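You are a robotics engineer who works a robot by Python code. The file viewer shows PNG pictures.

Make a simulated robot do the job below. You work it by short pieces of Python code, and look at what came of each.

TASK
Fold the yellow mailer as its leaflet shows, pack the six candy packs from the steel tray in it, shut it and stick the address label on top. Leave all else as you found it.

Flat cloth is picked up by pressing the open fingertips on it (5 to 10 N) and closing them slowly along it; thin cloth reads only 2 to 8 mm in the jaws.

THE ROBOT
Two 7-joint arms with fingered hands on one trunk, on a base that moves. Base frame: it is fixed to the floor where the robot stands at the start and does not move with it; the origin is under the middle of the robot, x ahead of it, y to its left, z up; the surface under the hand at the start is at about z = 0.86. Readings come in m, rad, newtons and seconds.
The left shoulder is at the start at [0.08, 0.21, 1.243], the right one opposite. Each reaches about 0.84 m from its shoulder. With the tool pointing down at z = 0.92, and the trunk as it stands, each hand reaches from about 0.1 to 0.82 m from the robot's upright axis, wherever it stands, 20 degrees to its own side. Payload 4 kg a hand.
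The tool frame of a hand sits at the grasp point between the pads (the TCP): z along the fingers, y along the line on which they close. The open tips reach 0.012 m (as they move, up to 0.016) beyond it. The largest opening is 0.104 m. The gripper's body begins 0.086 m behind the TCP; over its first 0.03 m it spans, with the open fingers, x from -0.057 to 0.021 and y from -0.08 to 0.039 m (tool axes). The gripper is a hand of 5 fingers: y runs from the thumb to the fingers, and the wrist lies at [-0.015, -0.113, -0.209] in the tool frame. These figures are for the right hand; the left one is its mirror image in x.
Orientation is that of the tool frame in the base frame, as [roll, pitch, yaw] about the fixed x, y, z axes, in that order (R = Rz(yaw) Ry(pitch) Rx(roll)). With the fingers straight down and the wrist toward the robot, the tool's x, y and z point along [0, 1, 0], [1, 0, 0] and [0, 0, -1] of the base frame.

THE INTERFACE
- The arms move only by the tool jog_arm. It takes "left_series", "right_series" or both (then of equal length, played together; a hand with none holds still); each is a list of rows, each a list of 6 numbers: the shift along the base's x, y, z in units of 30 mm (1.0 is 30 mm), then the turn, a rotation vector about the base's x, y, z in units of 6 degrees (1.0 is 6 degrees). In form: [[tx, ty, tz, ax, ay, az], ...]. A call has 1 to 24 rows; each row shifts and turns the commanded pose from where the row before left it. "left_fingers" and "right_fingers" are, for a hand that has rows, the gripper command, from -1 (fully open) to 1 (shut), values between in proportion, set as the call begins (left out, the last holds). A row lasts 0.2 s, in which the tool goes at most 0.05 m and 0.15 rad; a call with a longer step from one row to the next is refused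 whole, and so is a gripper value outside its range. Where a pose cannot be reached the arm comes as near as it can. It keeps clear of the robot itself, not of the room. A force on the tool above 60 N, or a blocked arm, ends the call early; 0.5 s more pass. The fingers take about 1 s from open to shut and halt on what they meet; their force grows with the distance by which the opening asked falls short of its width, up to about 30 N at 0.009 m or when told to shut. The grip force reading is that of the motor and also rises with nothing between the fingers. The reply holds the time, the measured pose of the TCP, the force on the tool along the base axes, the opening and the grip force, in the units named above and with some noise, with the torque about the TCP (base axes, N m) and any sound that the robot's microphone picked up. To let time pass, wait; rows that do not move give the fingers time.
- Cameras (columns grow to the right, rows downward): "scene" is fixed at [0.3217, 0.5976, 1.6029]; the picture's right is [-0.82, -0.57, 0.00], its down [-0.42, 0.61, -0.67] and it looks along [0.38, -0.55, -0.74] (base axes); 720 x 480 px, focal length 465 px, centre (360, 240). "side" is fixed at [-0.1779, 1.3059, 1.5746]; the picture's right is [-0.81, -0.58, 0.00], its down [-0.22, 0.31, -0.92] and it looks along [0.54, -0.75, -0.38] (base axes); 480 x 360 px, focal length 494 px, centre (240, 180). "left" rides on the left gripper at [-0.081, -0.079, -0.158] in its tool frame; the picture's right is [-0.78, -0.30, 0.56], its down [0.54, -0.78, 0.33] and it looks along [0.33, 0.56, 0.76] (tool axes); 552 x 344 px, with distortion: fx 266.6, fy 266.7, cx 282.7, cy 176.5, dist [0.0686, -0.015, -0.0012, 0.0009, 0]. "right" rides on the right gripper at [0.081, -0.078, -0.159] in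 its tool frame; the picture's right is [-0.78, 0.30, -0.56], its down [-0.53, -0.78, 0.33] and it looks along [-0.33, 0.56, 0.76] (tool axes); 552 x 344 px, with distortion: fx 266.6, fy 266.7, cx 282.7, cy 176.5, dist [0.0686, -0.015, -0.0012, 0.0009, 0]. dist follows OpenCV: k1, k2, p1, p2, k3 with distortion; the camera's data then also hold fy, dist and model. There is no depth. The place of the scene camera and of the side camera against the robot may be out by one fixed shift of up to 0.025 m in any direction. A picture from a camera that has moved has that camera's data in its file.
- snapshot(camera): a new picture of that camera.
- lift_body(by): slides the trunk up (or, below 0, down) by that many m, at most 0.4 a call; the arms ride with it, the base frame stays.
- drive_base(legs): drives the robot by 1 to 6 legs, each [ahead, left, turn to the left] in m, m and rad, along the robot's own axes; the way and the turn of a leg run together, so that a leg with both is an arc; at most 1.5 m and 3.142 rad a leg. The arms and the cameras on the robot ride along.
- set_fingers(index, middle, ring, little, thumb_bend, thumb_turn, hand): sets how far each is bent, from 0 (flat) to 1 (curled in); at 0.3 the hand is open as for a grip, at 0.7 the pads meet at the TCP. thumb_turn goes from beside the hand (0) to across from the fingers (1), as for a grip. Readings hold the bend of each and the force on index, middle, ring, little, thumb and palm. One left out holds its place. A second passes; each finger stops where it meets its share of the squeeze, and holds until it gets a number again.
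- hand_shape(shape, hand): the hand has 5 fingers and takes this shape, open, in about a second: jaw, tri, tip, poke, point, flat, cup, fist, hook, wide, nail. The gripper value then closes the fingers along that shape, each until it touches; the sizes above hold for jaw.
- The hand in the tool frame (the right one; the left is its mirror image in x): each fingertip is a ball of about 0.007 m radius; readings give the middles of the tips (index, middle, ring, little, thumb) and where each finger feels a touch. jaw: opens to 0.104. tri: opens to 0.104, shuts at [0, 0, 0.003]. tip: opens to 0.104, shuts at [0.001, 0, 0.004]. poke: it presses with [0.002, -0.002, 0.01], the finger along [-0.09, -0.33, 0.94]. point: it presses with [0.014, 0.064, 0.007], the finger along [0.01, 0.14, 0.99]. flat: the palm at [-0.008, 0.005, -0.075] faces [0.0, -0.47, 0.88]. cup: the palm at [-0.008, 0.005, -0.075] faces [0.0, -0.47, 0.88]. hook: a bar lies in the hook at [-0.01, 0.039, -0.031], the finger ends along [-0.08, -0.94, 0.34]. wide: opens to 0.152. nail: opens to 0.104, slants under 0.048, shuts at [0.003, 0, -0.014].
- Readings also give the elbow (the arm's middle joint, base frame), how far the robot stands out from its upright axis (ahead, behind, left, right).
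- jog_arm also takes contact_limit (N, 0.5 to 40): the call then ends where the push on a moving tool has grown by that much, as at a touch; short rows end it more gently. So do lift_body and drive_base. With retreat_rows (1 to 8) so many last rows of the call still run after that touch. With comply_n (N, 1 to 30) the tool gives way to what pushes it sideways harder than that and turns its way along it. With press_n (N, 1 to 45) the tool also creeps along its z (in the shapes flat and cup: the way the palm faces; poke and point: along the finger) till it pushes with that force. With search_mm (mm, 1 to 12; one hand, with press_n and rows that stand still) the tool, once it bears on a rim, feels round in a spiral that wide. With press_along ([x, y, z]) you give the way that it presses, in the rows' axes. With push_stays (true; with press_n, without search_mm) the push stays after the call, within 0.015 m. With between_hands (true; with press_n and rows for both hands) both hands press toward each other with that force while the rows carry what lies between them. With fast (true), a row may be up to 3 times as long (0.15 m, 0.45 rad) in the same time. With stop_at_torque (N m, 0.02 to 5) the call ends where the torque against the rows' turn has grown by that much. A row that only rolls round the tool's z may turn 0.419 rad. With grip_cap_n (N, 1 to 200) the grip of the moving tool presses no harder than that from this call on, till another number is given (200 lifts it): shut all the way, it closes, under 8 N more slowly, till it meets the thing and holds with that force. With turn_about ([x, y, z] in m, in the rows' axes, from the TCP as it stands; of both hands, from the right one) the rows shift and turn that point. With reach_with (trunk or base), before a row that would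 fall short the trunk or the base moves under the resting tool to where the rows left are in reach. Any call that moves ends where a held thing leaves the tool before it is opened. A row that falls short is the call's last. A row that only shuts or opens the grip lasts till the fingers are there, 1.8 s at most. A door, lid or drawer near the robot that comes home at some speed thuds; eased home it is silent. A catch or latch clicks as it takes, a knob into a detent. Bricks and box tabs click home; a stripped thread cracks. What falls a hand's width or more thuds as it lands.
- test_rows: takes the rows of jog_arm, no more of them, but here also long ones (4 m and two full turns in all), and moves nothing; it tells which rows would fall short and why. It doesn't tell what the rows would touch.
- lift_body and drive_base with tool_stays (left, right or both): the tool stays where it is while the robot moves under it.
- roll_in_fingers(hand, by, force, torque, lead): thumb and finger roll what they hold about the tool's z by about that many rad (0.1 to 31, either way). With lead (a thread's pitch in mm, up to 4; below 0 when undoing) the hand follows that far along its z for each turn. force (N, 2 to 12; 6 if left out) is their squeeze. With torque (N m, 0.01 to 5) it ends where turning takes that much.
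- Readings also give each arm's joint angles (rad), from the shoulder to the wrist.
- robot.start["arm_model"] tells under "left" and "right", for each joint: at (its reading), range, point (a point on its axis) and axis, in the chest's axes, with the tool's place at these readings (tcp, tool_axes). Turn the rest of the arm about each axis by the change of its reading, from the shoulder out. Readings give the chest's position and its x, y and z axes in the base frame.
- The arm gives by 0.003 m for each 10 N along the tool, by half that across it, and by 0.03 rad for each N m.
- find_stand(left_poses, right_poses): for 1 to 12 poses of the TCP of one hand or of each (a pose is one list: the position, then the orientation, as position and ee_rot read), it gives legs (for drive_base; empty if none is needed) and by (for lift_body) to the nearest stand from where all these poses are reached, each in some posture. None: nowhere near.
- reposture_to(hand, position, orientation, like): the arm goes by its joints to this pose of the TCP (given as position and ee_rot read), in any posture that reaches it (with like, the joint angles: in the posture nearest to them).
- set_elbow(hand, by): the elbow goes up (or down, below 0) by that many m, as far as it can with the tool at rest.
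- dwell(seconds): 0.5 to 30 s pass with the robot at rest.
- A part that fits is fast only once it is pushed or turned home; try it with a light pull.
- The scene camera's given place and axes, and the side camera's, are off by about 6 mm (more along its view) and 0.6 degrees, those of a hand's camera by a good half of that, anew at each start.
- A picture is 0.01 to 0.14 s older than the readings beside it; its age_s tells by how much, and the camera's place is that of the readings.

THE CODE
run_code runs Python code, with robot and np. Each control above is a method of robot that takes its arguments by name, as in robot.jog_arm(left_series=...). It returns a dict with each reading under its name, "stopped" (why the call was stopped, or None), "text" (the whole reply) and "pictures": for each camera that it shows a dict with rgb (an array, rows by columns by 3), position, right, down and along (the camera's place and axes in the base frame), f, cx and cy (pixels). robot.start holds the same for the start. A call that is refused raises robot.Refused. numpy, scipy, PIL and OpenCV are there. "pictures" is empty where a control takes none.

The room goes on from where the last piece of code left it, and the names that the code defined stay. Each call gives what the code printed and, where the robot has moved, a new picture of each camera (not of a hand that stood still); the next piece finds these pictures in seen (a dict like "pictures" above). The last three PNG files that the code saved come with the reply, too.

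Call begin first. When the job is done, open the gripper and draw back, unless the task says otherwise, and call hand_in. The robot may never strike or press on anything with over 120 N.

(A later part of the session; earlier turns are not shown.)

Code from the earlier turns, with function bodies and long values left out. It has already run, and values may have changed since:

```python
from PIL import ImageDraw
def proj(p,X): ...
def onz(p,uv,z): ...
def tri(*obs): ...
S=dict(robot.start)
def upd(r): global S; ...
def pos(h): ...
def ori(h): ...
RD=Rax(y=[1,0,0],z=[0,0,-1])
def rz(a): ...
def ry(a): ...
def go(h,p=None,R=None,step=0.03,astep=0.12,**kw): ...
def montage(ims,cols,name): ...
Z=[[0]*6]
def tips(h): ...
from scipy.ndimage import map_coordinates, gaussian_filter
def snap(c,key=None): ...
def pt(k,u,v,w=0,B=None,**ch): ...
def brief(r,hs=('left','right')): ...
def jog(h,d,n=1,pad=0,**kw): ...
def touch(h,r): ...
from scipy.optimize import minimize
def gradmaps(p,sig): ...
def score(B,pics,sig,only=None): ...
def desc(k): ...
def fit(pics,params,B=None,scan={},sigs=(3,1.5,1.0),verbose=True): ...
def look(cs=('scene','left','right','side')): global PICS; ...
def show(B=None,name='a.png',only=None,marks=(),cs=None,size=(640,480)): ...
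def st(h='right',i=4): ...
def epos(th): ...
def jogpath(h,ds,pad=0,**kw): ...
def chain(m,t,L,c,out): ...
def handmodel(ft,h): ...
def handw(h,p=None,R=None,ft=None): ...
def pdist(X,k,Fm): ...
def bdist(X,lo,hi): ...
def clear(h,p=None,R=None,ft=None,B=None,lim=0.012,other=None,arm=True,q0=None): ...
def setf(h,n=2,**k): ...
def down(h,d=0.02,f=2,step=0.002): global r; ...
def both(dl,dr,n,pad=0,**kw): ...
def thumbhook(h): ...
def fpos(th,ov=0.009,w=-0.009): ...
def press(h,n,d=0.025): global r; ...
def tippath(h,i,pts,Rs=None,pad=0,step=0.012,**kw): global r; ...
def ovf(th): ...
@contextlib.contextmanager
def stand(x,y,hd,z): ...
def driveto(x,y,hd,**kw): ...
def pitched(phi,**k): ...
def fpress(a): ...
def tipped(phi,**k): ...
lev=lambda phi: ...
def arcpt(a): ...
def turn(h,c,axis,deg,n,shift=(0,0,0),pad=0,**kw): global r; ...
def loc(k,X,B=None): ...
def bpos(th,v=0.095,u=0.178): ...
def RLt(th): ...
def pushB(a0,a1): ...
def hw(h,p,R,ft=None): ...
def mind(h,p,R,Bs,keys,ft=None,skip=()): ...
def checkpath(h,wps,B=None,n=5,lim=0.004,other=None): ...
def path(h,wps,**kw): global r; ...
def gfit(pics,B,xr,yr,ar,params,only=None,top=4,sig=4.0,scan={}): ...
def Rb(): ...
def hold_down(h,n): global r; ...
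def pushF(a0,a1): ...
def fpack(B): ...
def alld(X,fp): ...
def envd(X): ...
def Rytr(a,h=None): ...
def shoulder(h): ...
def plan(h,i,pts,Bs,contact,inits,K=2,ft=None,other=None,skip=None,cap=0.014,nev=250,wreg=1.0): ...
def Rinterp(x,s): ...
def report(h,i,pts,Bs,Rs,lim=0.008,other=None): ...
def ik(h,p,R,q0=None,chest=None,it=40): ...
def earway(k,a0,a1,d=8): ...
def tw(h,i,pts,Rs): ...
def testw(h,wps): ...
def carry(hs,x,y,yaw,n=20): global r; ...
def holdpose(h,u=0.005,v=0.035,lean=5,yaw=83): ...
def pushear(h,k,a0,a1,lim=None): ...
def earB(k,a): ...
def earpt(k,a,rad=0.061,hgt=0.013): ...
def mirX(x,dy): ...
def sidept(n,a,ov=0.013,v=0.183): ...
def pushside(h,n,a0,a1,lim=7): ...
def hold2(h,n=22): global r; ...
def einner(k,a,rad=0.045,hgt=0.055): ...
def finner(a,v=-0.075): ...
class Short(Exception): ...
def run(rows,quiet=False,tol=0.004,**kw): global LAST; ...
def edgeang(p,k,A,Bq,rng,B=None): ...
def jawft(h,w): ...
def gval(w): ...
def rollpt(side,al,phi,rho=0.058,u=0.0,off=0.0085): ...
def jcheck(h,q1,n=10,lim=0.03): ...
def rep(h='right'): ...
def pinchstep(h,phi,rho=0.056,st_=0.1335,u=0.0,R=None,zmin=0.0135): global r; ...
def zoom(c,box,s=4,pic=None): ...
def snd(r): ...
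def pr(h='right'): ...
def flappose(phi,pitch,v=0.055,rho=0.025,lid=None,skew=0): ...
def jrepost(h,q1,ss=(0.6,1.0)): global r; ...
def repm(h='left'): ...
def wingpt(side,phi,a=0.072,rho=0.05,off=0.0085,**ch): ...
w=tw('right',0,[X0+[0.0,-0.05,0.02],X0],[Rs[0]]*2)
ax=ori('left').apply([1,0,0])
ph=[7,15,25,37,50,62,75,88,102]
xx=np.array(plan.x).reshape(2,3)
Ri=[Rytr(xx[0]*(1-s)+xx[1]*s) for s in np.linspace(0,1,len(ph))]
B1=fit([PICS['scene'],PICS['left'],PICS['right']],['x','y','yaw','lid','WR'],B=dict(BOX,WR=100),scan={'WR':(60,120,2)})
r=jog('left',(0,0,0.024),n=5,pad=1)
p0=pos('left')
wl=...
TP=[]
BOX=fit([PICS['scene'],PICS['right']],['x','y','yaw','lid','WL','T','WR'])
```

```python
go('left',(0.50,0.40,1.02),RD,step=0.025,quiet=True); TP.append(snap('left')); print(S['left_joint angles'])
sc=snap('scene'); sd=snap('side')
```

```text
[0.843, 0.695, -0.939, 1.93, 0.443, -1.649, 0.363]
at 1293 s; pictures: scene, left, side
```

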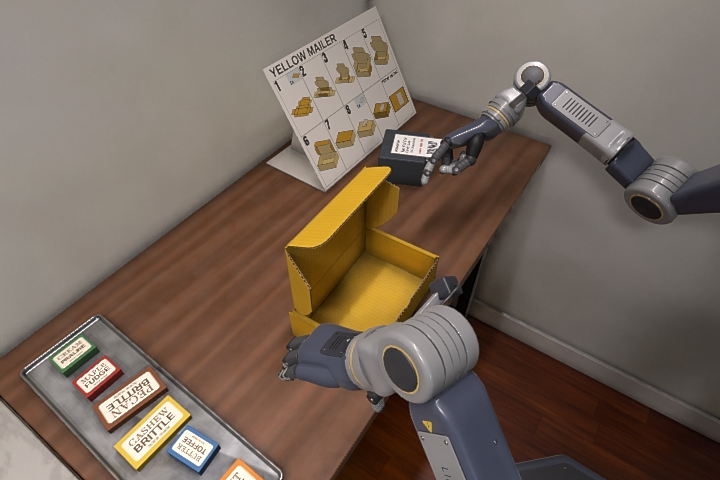

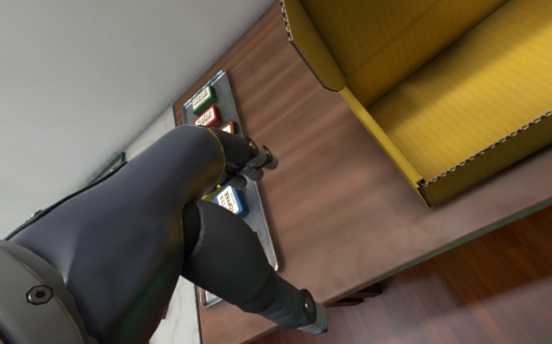

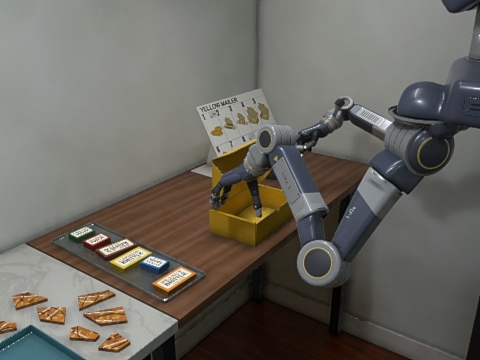

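```python
def cub(c):
    x,y,yaw,L,W,z1,z0=c; Rm=rz(yaw).as_matrix()
    t=np.array([[-W/2,-L/2],[W/2,-L/2],[W/2,L/2],[-W/2,L/2]]); t=np.c_[t,np.zeros(4)]@Rm.T+[x,y,0]
    return t+[0,0,z1],t+[0,0,z0]
def cubedges(c,cam):
    T_,B_=cub(c); E=[]; vis=[]
    for i in range(4):
        j=(i+1)%4; n=np.cross(T_[j]-T_[i],[0,0,1]); v=n@(cam-T_[i])>0; vis.append(v)
        E.append((T_[i],T_[j],1.0))
        if v: E.append((B_[i],B_[j],0.7))
    for i in range(4):
        if vis[i]!=vis[i-1]: E.append((T_[i],B_[i],0.7))
    return E
_gm={}
def cgrad(p,sig):
    k=(id(p),sig)
    if k not in _gm:
        from scipy.ndimage import gaussian_filter
        im=np.asarray(p['rgb'],float)/255; ch=[im[...,0]-im[...,1],im[...,2]-(im[...,0]+im[...,1])/2,0.35*im.mean(2)]
        _gm[k]=([gaussian_filter(c,sig,order=(0,1)) for c in ch],[gaussian_filter(c,sig,order=(1,0)) for c in ch],p)
    return _gm[k][:2]
def cubscore(c,pics,sig):
    s=0
    for p in pics:
        gx,gy=cgrad(p,sig)
        for a,b_,w in cubedges(c,np.array(p['position'])):
            u=proj(p,np.linspace(a,b_,14)[1:-1]); t=u[-1]-u[0]; ln=np.linalg.norm(t)+1e-9; t/=ln; cc=[u[:,1]-0.5,u[:,0]-0.5]
            g=np.sqrt(sum((-t[1]*map_coordinates(x,cc,order=1)+t[0]*map_coordinates(y,cc,order=1))**2 for x,y in zip(gx,gy)))
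            s+=w*np.sqrt(g+1e-4).mean()*min(1,np.linalg.norm(a-b_)/0.04)
    return s
def cubfit(c,pics,free=(0,1,2,3,4,5),sigs=(1.5,0.9)):
    c=np.array(c,float); un=np.array([0.0015,0.0015,1.5,0.0015,0.0015,0.0015,0.0015])[list(free)]
    for sig in sigs:
        def f(d): k=c.copy(); k[list(free)]+=d*un; return -cubscore(k,pics,sig)
        s=minimize(f,np.zeros(len(free)),method='Nelder-Mead',options=dict(initial_simplex=np.r_[np.zeros((1,len(free))),np.eye(len(free))],xatol=0.05,fatol=0.002,maxfev=400)); c[list(free)]+=s.x*un
    return c
def cubshow(p,cs,box,s):
    im=zoom(None,box,s,pic=p); d=ImageDraw.Draw(im,'RGBA')
    for c in cs:
        for a,b_,w in cubedges(c,np.array(p['position'])):
            u=(proj(p,np.linspace(a,b_,5))-box[:2])*s
            if abs(u).max()<5000: d.line([tuple(x) for x in u],fill=(0,255,255,200))
    return im
def cubinit(p,px,z1):
    q=np.array([onz(p,np.array(u),z1) for u in px]); e1=(q[1]-q[0]+q[2]-q[3])/2; e2=(q[3]-q[0]+q[2]-q[1])/2
    if np.linalg.norm(e1)<np.linalg.norm(e2): e1,e2=e2,e1
    yaw=(np.degrees(np.arctan2(e1[1],e1[0]))-90+90)%180-90
    return [*q.mean(0)[:2],yaw,np.linalg.norm(e1),np.linalg.norm(e2),z1,0.862]
A=lambda l,o=0:[((x-o)/1.6,y/1.6) for x,y in l]
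PACK={'peanut':cubinit(TP[0],A([(541,379),(681,314),(741,400),(574,461)]),0.88),
'toffee':cubinit(TP[0],A([(541,243),(585,211),(642,268),(590,305)]),0.888),
'cashew':cubinit(TP[0],A([(472,211),(569,149),(601,190),(495,259)]),0.88),
'pecan':cubinit(TP[0],A([(461,146),(553,90),(570,125),(472,183)]),0.88),
'fudge':cubinit(TP[1],A([(1383,155),(1450,113),(1477,147),(1410,191)],883),0.888),
'praline':cubinit(TP[1],A([(1358,108),(1418,66),(1440,95),(1380,137)],883),0.888)}
for k in PACK:
    print(k,np.round(PACK[k],4),end=' -> ')
    PACK[k]=cubfit(PACK[k],[TP[0],TP[1],sc,sd] if k!='peanut' else [TP[0],sd,sc]); print(np.round(PACK[k],4))
montage([cubshow(TP[0],PACK.values(),(230,0,530,320),2.6),cubshow(TP[1],PACK.values(),(270,10,552,340),2.6),cubshow(sc,PACK.values(),(30,320,280,480),3.1),cubshow(sd,PACK.values(),(55,215,205,305),5)],2,'a.png')
```

```text
peanut [ 0.5715  0.5752 -2.7554  0.0958  0.0536  0.88    0.862 ] -> [ 0.5699  0.5748 -1.4493  0.0962  0.0515  0.8851  0.862 ]
toffee [ 6.58900e-01  5.52700e-01 -8.23151e+01  6.21000e-02  3.84000e-02
  8.88000e-01  8.62000e-01] -> [ 6.60200e-01  5.51500e-01 -8.39253e+01  5.93000e-02  3.78000e-02
  8.88100e-01  8.62000e-01]
cashew [ 0.7323  0.5687 -3.3366  0.0945  0.0547  0.88    0.862 ] -> [ 0.7308  0.5706 -3.7639  0.0982  0.0533  0.8805  0.862 ]
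pecan [  0.8078   0.5551 -11.1943   0.0958   0.0482   0.88     0.862 ] -> [ 0.8057  0.5566 -9.7833  0.0976  0.0465  0.882   0.862 ]
fudge [ 0.8732  0.5629 -6.527   0.0548  0.0446  0.888   0.862 ] -> [ 0.8707  0.564  -6.4077  0.0565  0.0451  0.8897  0.862 ]
praline [ 0.9384  0.5612 -7.9004  0.056   0.0453  0.888   0.862 ] -> [ 0.9411  0.5644 -7.0368  0.0532  0.04    0.8859  0.862 ]
at 1293 s; pictures: a.png
```

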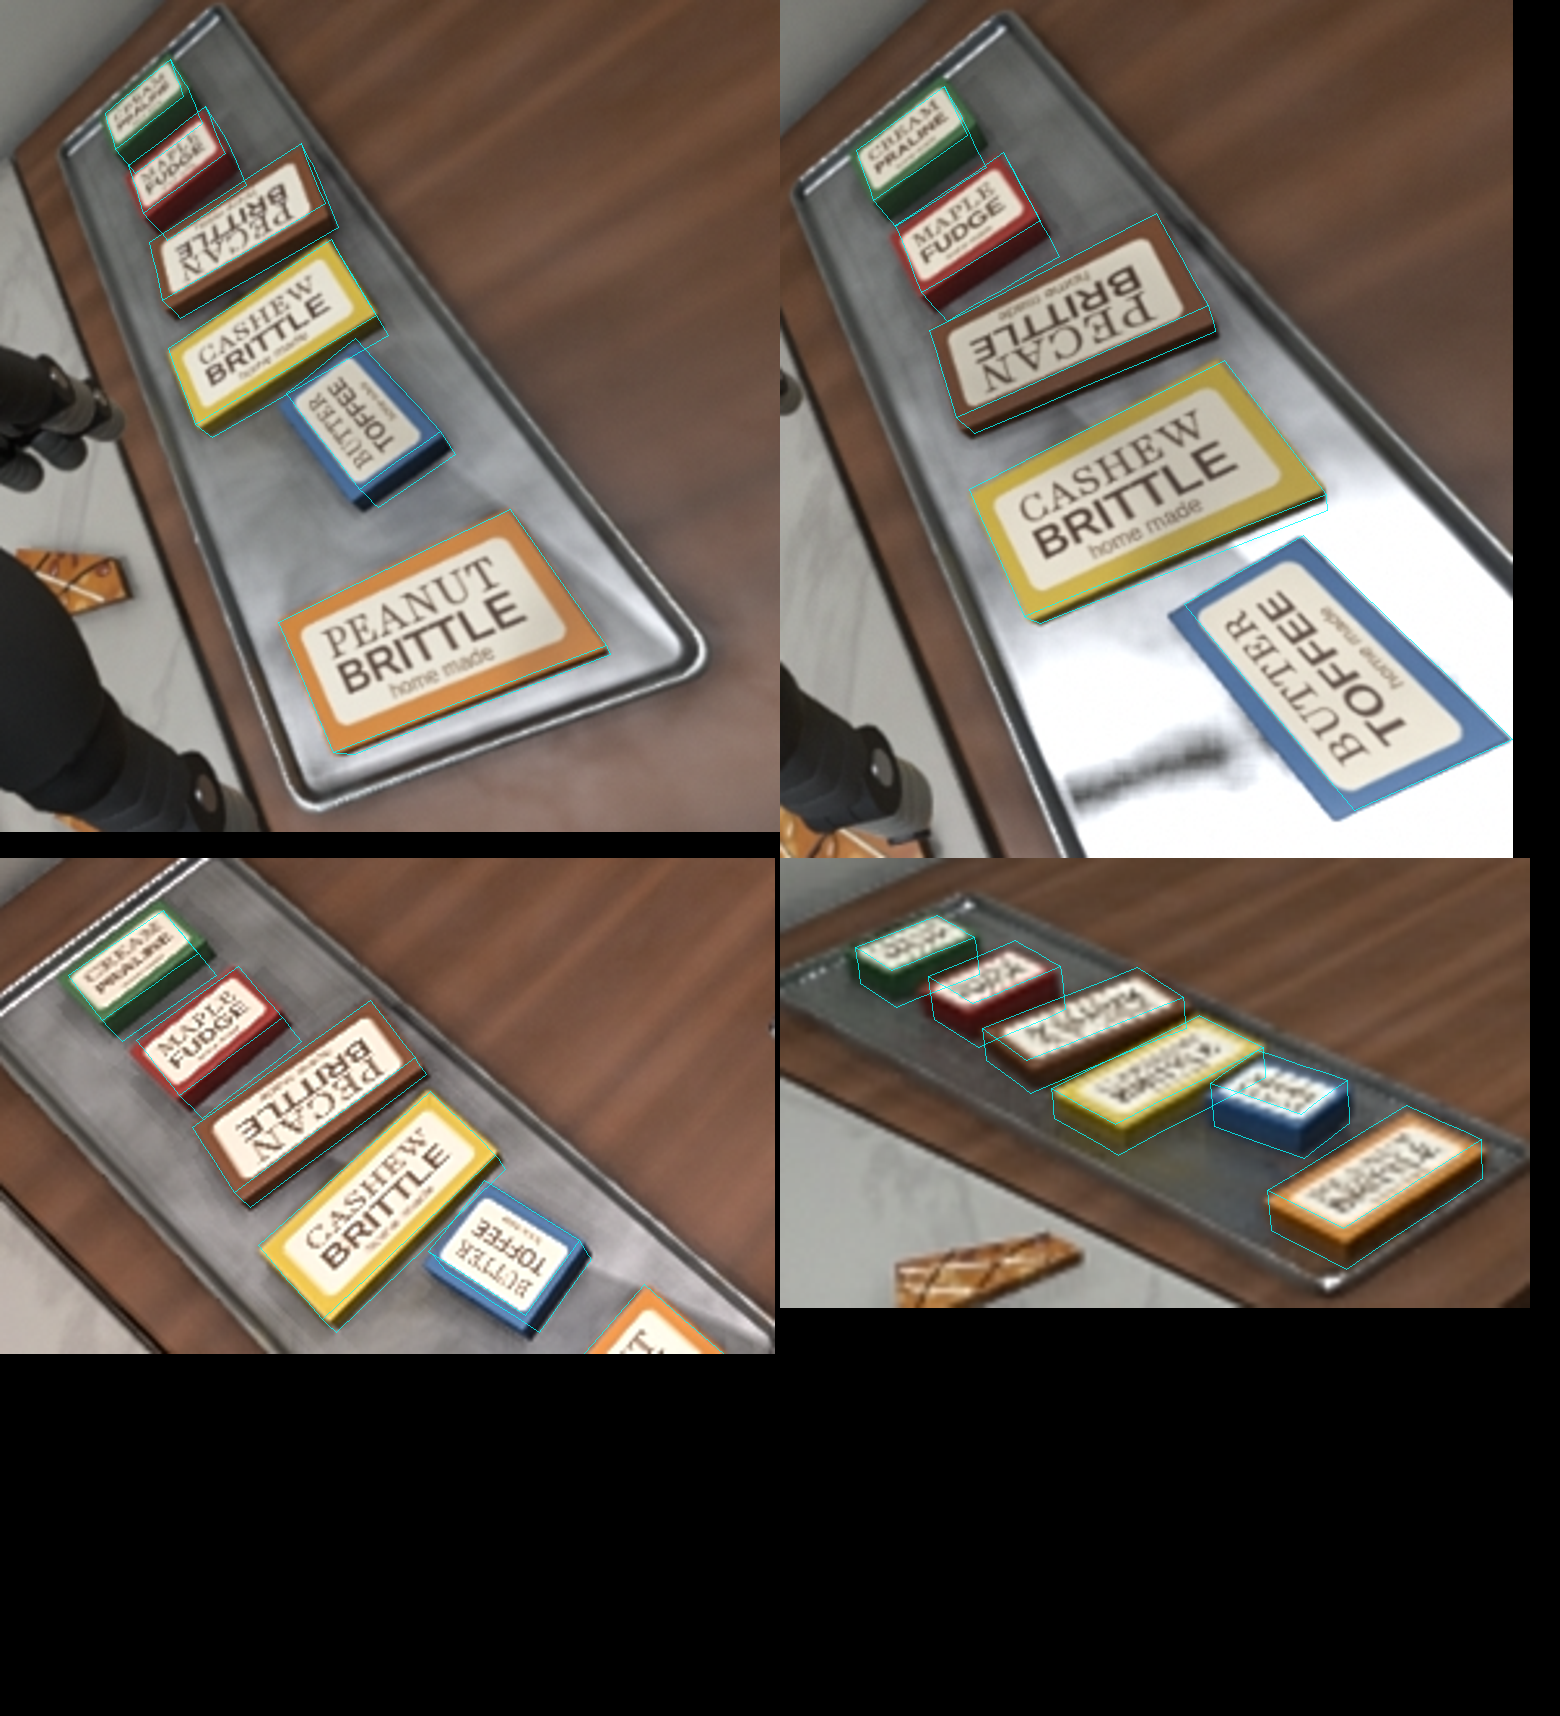

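```python
BOX.update(x=0.596,y=0.1877,yaw=2.3,lid=5.2,T=61,WL=70,WR=75,B=87.2,F=88.6)
print(pos('right'),S['right_joint angles'])
for u in (0.005,0.015,0.025):
  for v,w_,z in [(0.045,0.053,0.875),(-0.058,0.053,0.875),(-0.075,0.06,0.895)]:
    p=pt('base',u,v); p[2]=z
    print(u,v,clear('left',p,Rb()*RD,ft=jawft('left',w_+0.008),lim=0.016,arm=False))
```

```text
[ 0.5515 -0.0461  1.0175] [0.733, 0.852, -0.595, 1.091, 1.424, -1.557, -0.325]
0.005 0.045 base/mD:1 table/mD:4 B/mP:11
0.005 -0.058 base/mD:1 table/mD:4 B/mP:11
0.005 -0.075 lid/mP:11 B/mP:11 other-20:tM/cam:15
0.015 0.045 base/mD:1 B/mP:1 table/mD:4 lid/mP:10
0.015 -0.058 base/mD:1 B/mP:1 table/mD:4 lid/mP:10
0.015 -0.075 lid/mP:1 B/mP:1 other-20:tM/cam:10
0.025 0.045 B/mP:-9 base/mD:1 lid/mP:1 table/mD:4
0.025 -0.058 B/mP:-9 base/mD:1 lid/mP:1 table/mD:4
0.025 -0.075 lid/mP:-9 B/mP:-9 other-20:tM/cam:7
at 1293 s; pictures: none, as the robot has not moved
```

```python
go('right',(0.42,-0.19,1.06),ori('right'),step=0.025,quiet=True); print(S['right_joint angles'],S['right_elbow'])
go('left',(0.46,0.50,1.02),RD,step=0.025,quiet=True); print(S['left_joint angles'],S['left_elbow'],S['stands out'])
rr=driveto(0.14,0.27,0)
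brief(rr); print(S['stands out'])
```

```text
[1.232, 0.897, -0.688, 1.229, 1.628, -1.894, -0.396] [0.1377, -0.2577, 1.076]
[1.175, 0.614, -0.871, 1.972, 0.602, -1.646, 0.033] [0.1291, 0.5368, 1.0187] [0.534, 0.27, 0.433, 0.613]
stand [0.1376, 0.2715, 0.004] [0.1433, 0.2699, 1.2712] None
t 1301.9 stopped: None
  left [0.5983, 0.6003, 1.0195] [-180.0, -0.1, 90.2] F [0.3, 0.5, 0.4] w 0.0954 ff [0.1, 0.0, 0.1, 0.1, 0.0, 0.0] elb [0.27, 0.64, 1.02]
  right [0.5635, -0.0929, 1.0604] [174.6, -42.8, 122.1] F [-0.2, -1.0, -0.1] w 0.0002 ff [0.0, 0.1, 0.0, 0.0, 0.1, 0.0] elb [0.29, -0.16, 1.07]
[0.535, 0.27, 0.433, 0.613]
at 1302 s; pictures: scene, right, left, side
```

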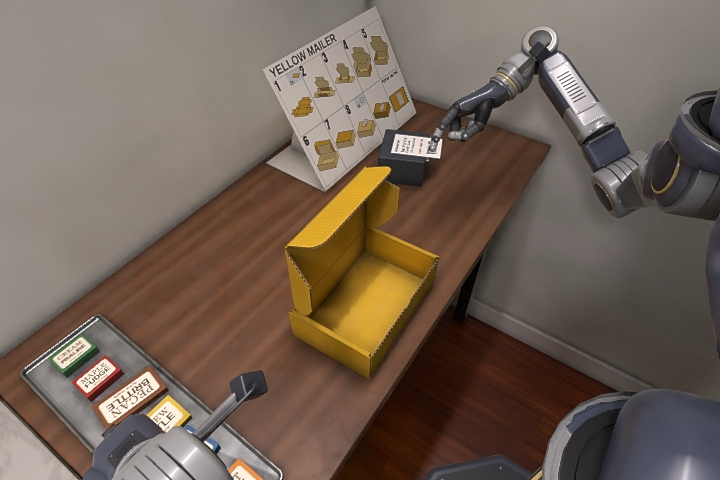

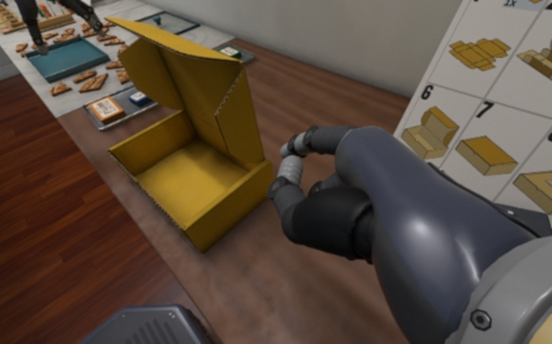

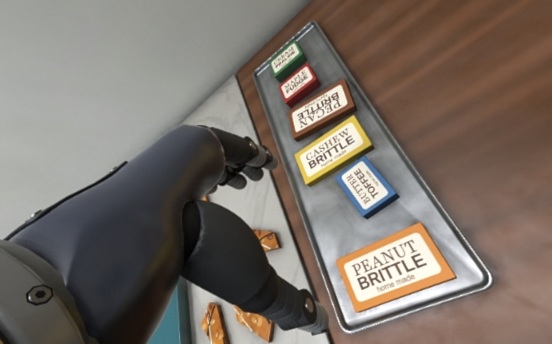

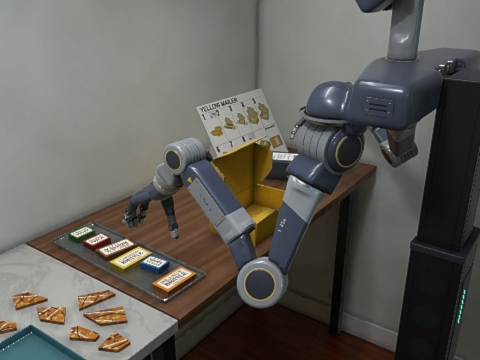

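```python
P0=snap('left')
c=PACK['peanut']; Rg=rz(c[2])*RD
go('left',(c[0],c[1]-0.008,0.95),Rg,step=0.02,quiet=True,left_fingers=gval(0.066),grip_cap_n=12); P1=snap('left')
go('left',(c[0],c[1]-0.008,0.905),Rg,step=0.012,quiet=True); P2=snap('left'); sd=snap('side')
c2=cubfit(c,[P0,P1,P2,TP[0]],free=(0,1,2,3,4,5)); print(np.round(c2,4)); print(S['left_joint angles'],tips('left').round(4))
montage([cubshow(P1,[c2],(220,60,552,344),2.6),cubshow(P2,[c2],(220,60,552,344),2.6),cubshow(sd,[c2],(130,225,230,305),8)],2,'a.png')
```

```text
[ 0.5708  0.5757 -2.0588  0.099   0.0542  0.8765  0.862 ]
[1.391, 0.101, -1.021, 1.957, 0.314, -1.398, -0.335] [[0.6093 0.5608 0.9008]
 [0.6091 0.5783 0.9017]
 [0.6111 0.5952 0.9043]
 [0.609  0.6098 0.9173]
 [0.5279 0.5697 0.9019]]
at 1308 s; pictures: scene, left, side, a.png
```

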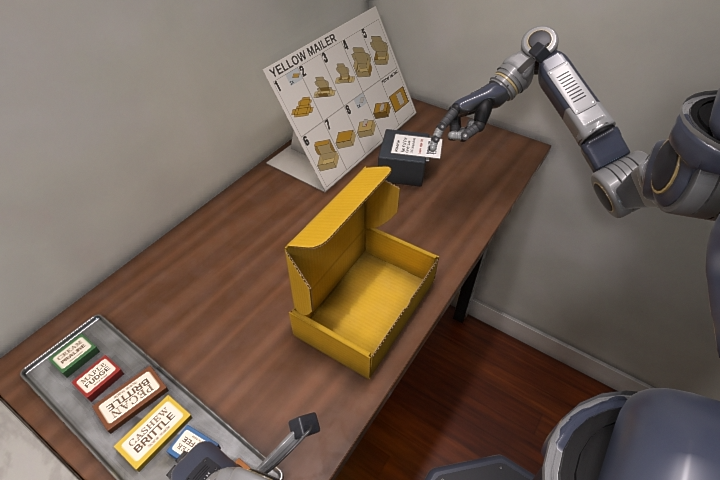

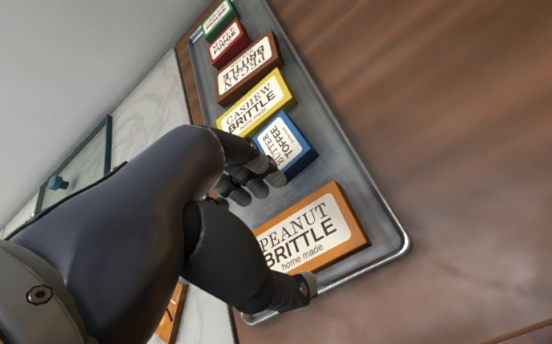

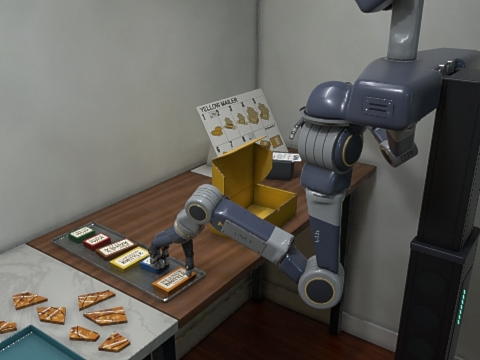

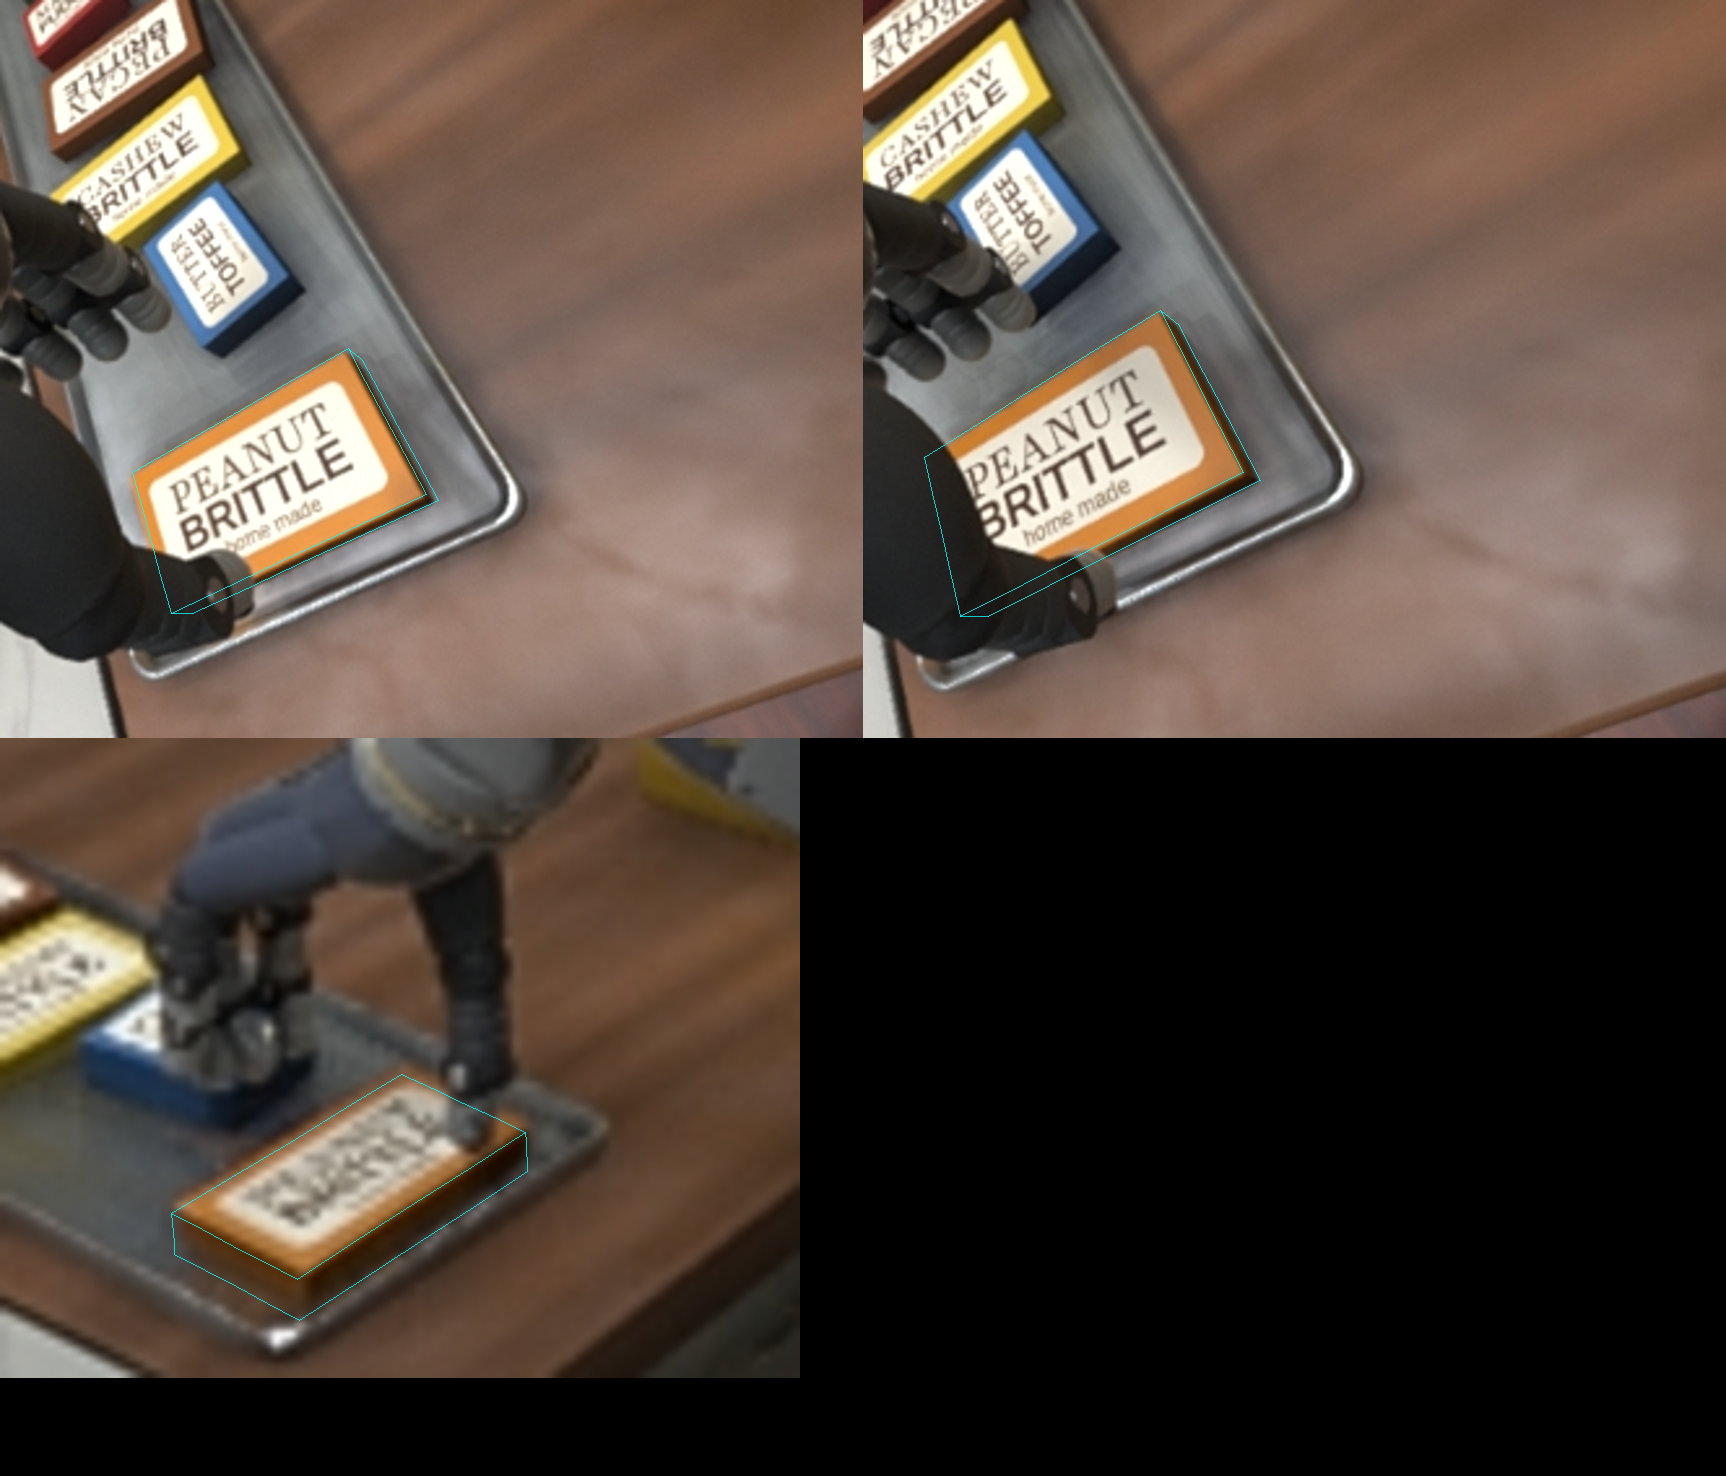

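```python
X,e=tri((P2,((1345-863)/2.6+220,492/2.6+60)),(P1,(512/2.6+220,508/2.6+60)),(TP[0],(697/2.6+230,665/2.6))); print(X,e)
for z in (0.866,0.872): print(onz(P2,np.array([(1130-863)/2.6+220,603/2.6+60]),z))
go('left',pos('left')+[0,0,0.03],quiet=True)
r=upd(robot.set_elbow(hand='left',by=0.1)); print(S['left_joint angles'],S['left_elbow'],pos('left'))
```

```text
[0.5306114  0.50936129 0.86239216] [0.001, 0.0003, 0.0008]
[0.52871537 0.57598021 0.866     ]
[0.52751662 0.5733023  0.872     ]
[1.616, 0.85, -1.7, 2.009, 0.644, -1.155, 0.361] [0.1899, 0.7053, 1.0768] [0.5705 0.5684 0.9368]
at 1310 s; pictures: scene, left, side
```

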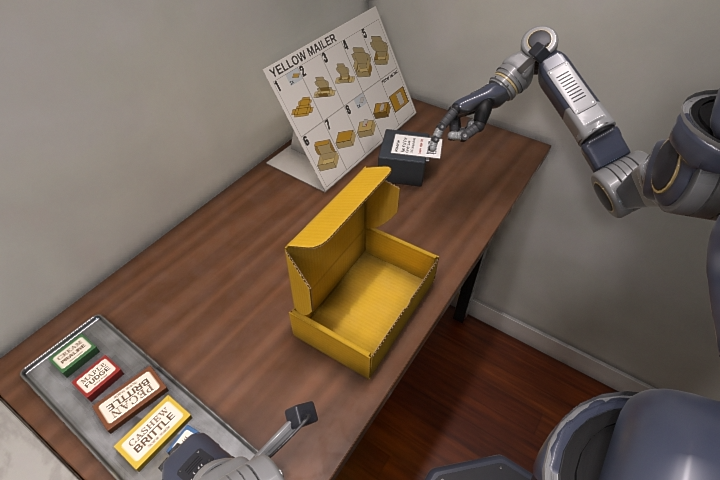

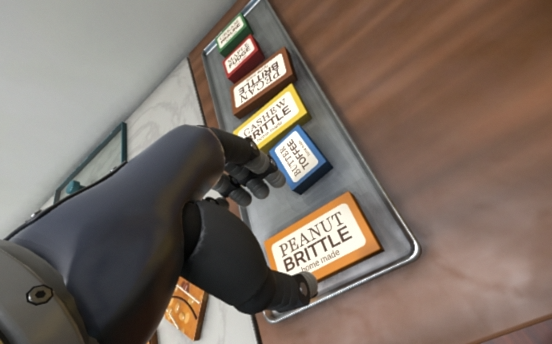

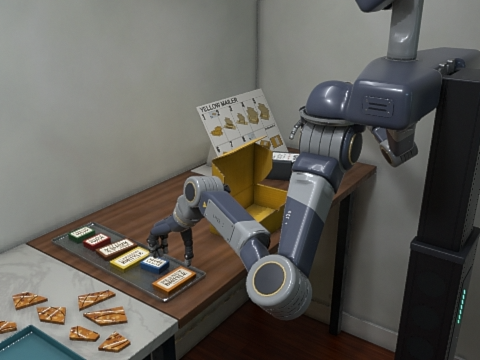

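```python
def guard(h,z,f=3,step=0.003):
    global r
    d=pos(h)[2]-z; n=max(1,int(np.ceil(abs(d)/step)))
    while n>0:
        k=min(n,24); r=upd(robot.jog_arm(**{h+'_series':[[0,0,-d/max(1,int(np.ceil(abs(d)/step)))/0.03,0,0,0]]*k},contact_limit=f)); n-=k
        if r['stopped']: break
    print('  z',pos(h).round(4),'F',S[h+'_ft_force'],'ff',S[h+'_finger forces'],(r['stopped'] or '')[:70]); snd(r); return bool(r['stopped'])
def weigh(h,t=1.5):
    rr=upd(robot.dwell(seconds=t)); return np.array(rr[h+'_mean force'])
PACK['peanut']=c=c2; Rg=rz(c[2])*RD
go('left',(c[0]+0.003,c[1]-0.008,0.895),Rg,step=0.012,quiet=True); F0=weigh('left')
guard('left',0.8745)
r=jog('left',(0,0,0),n=7,left_fingers=1,grip_cap_n=14); repm(); zg=pos('left')[2]; print(pos('left'),S['left_touch'])
r=jog('left',(0,0,0.03),n=6); repm(); print(weigh('left')-F0)
```

```text
z [0.5734 0.5663 0.8825] F [0.2, -0.1, -0.2] ff [0.1, 0.1, 0.1, 0.0, 0.0, 0.0] stopped in row 6 (left hand): the force on the tool changed by as much
F [0.4, 0.4, 1.9] M [0.02, -0.06, 0.02] ff [3.0, 1.9, 1.3, 0.0, 4.5, 0.0] w 0.0486 | hold [-0.5, -0.7, 0.0] None
[0.5735 0.5669 0.8842] [[-0.0056, 0.026, 0.0063], [0.0106, 0.0245, 0.0057], [0.0273, 0.0252, 0.0071], None, [-0.0005, -0.0299, 0.0056]]
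F [0.3, 0.1, -0.7] M [-0.03, 0.01, 0.01] ff [0.0, 0.0, 0.0, 0.1, 0.0, 0.1] w 0.0281 | hold [-0.5, 0.0, -0.3] stopped in row 4 (left hand): the held thing left the tool; the commanded pose is now the measured one
[-0.42  0.01  0.05]
at 1320 s; pictures: scene, left, side
```

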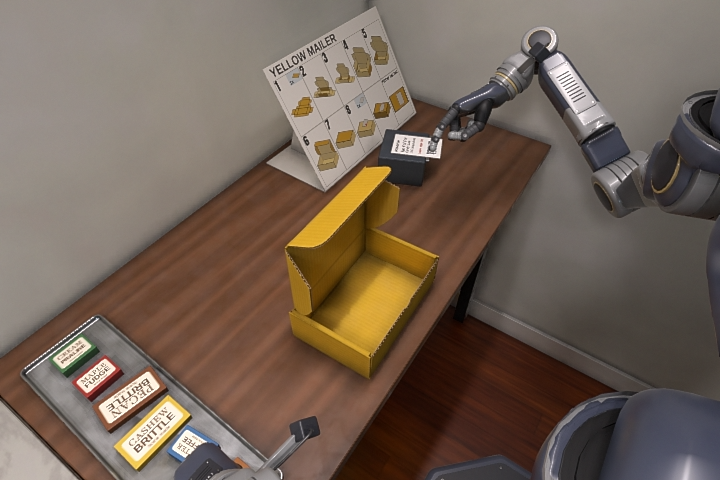

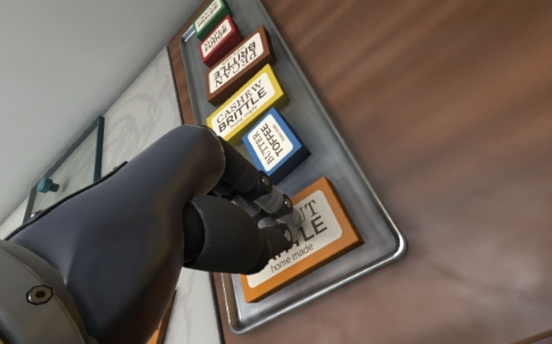

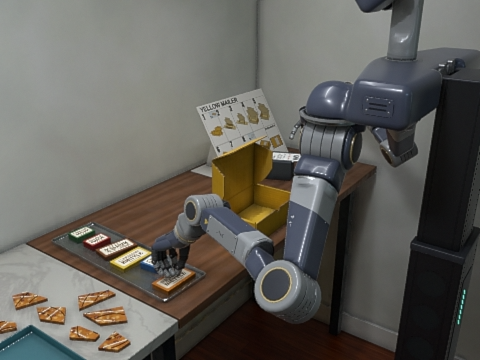

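```python
r=jog('left',(0,0,0.005),n=1,pad=5,left_fingers=gval(0.066))
P1=snap('left'); c=cubfit([0.574,*c[1:]],[P1],free=(0,1,2)); print(c.round(4))
go('left',(c[0]+0.002,c[1]-0.008,0.893),Rg,step=0.01,quiet=True)
guard('left',0.881,f=2.5,step=0.002)
r=jog('left',(0.008,0,0),n=4,pad=1); repm(); print(pos('left'))
guard('left',0.8745,f=3,step=0.0015)
P2=snap('left'); sd=snap('side')
montage([cubshow(P1,[c],(220,60,552,344),2.6),cubshow(P2,[],(220,60,552,344),2.6),cubshow(sd,[],(130,225,230,305),8)],2,'a.png')
```

```text
[ 0.5728  0.5757 -0.5854  0.099   0.0542  0.8765  0.862 ]
  z [0.5761 0.5696 0.8801] F [0.8, 0.9, 1.6] ff [0.0, 0.4, 0.1, 0.1, 1.3, 0.0] 
F [0.3, 0.5, -0.2] M [0.0, -0.01, 0.01] ff [0.0, 0.1, 0.0, 0.1, 0.2, 0.1] w 0.0647 | hold [0.3, -0.1, -0.4] None
[0.5829 0.5691 0.8811]
  z [0.5841 0.5697 0.8753] F [-0.2, 0.5, 1.0] ff [0.0, 1.7, 0.0, 0.1, 0.2, 0.0] stopped in row 5 (left hand): the force on the tool changed by as much
at 1327 s; pictures: scene, left, side, a.png
```

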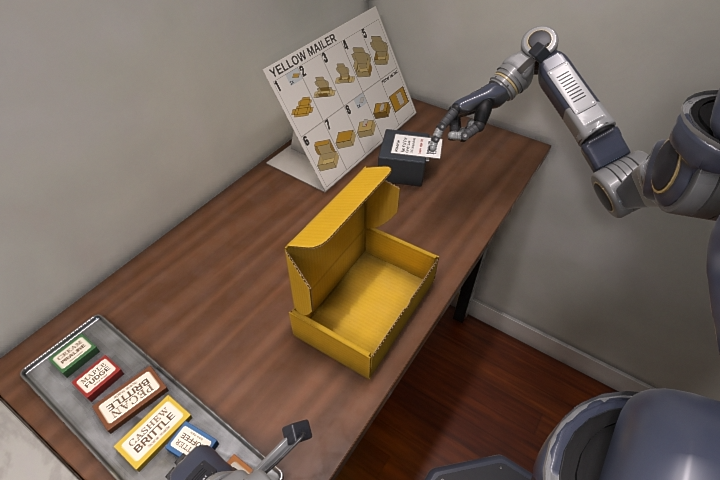

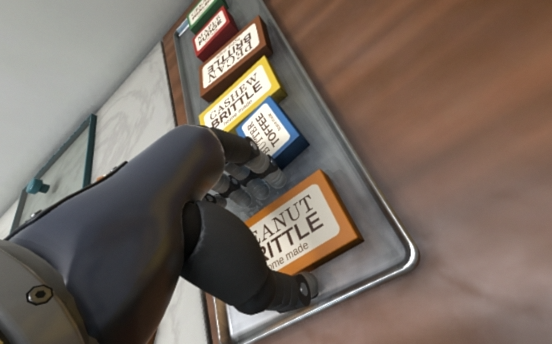

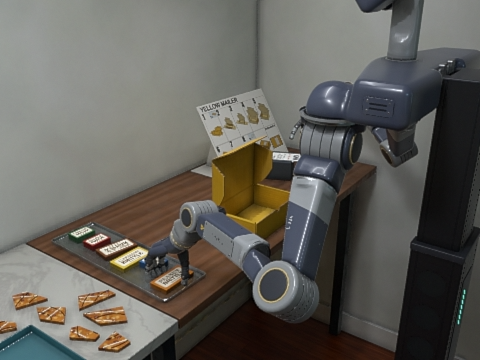

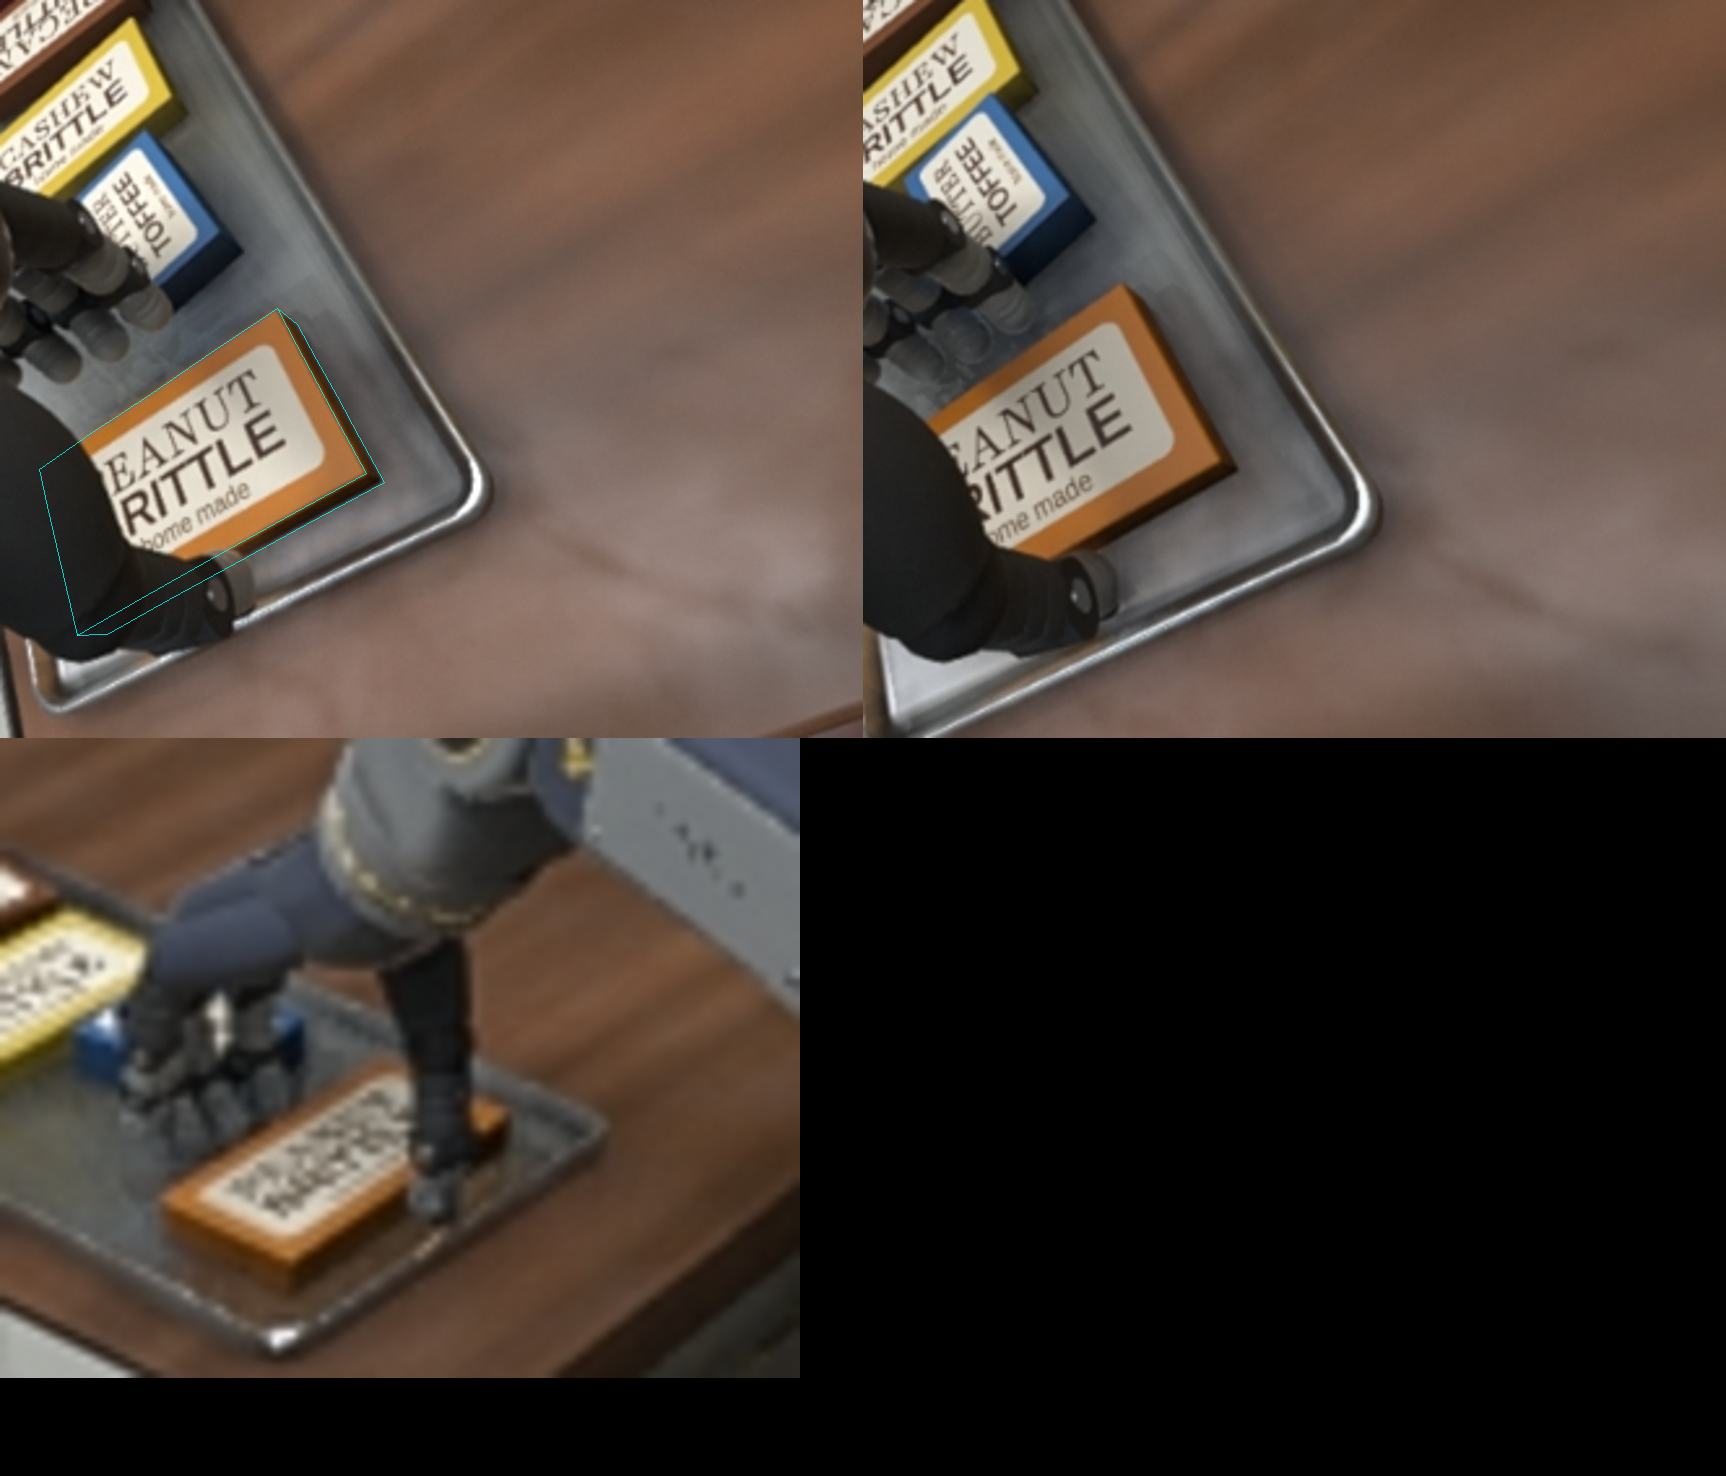

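```python
r=jog('left',(-0.002,0,0.001),n=1)
r=jog('left',(0,0,0),n=7,left_fingers=1,grip_cap_n=14); repm(); zg=pos('left')[2]; print(pos('left'),S['left_touch'])
r=jog('left',(0,0,0.03),n=6); repm(); print(weigh('left',2)-F0)
P1=snap('left'); c=cubfit([pos('left')[0],0.5757,0,0.099,0.054,0.8775+pos('left')[2]-zg,0.863+pos('left')[2]-zg],[P1],free=(0,1,2)); print(c.round(4),pos('left'))
cubshow(P1,[c],(220,60,552,344),2.6).save('a.png')
```

```text
F [0.5, -0.1, 0.4] M [0.0, 0.0, 0.03] ff [7.2, 3.9, 2.3, 0.0, 13.1, 0.0] w 0.0477 | hold [-0.3, 0.5, 0.0] None
[0.5815 0.5681 0.8767] [[-0.0067, 0.0274, 0.0036], [0.0111, 0.0262, 0.004], [0.0266, 0.0255, 0.0005], None, [0.0003, -0.0289, 0.0023]]
F [-0.1, 0.2, -0.8] M [0.0, 0.0, 0.02] ff [7.0, 4.0, 2.8, 0.0, 13.7, 0.0] w 0.0473 | hold [-0.1, 0.1, 0.5] None
[-0.29  0.06 -0.5 ]
[0.5789 0.5766 1.1037 0.099  0.054  0.9073 0.8928] [0.5795 0.5702 0.9065]
at 1333 s; pictures: scene, left, side, a.png
```

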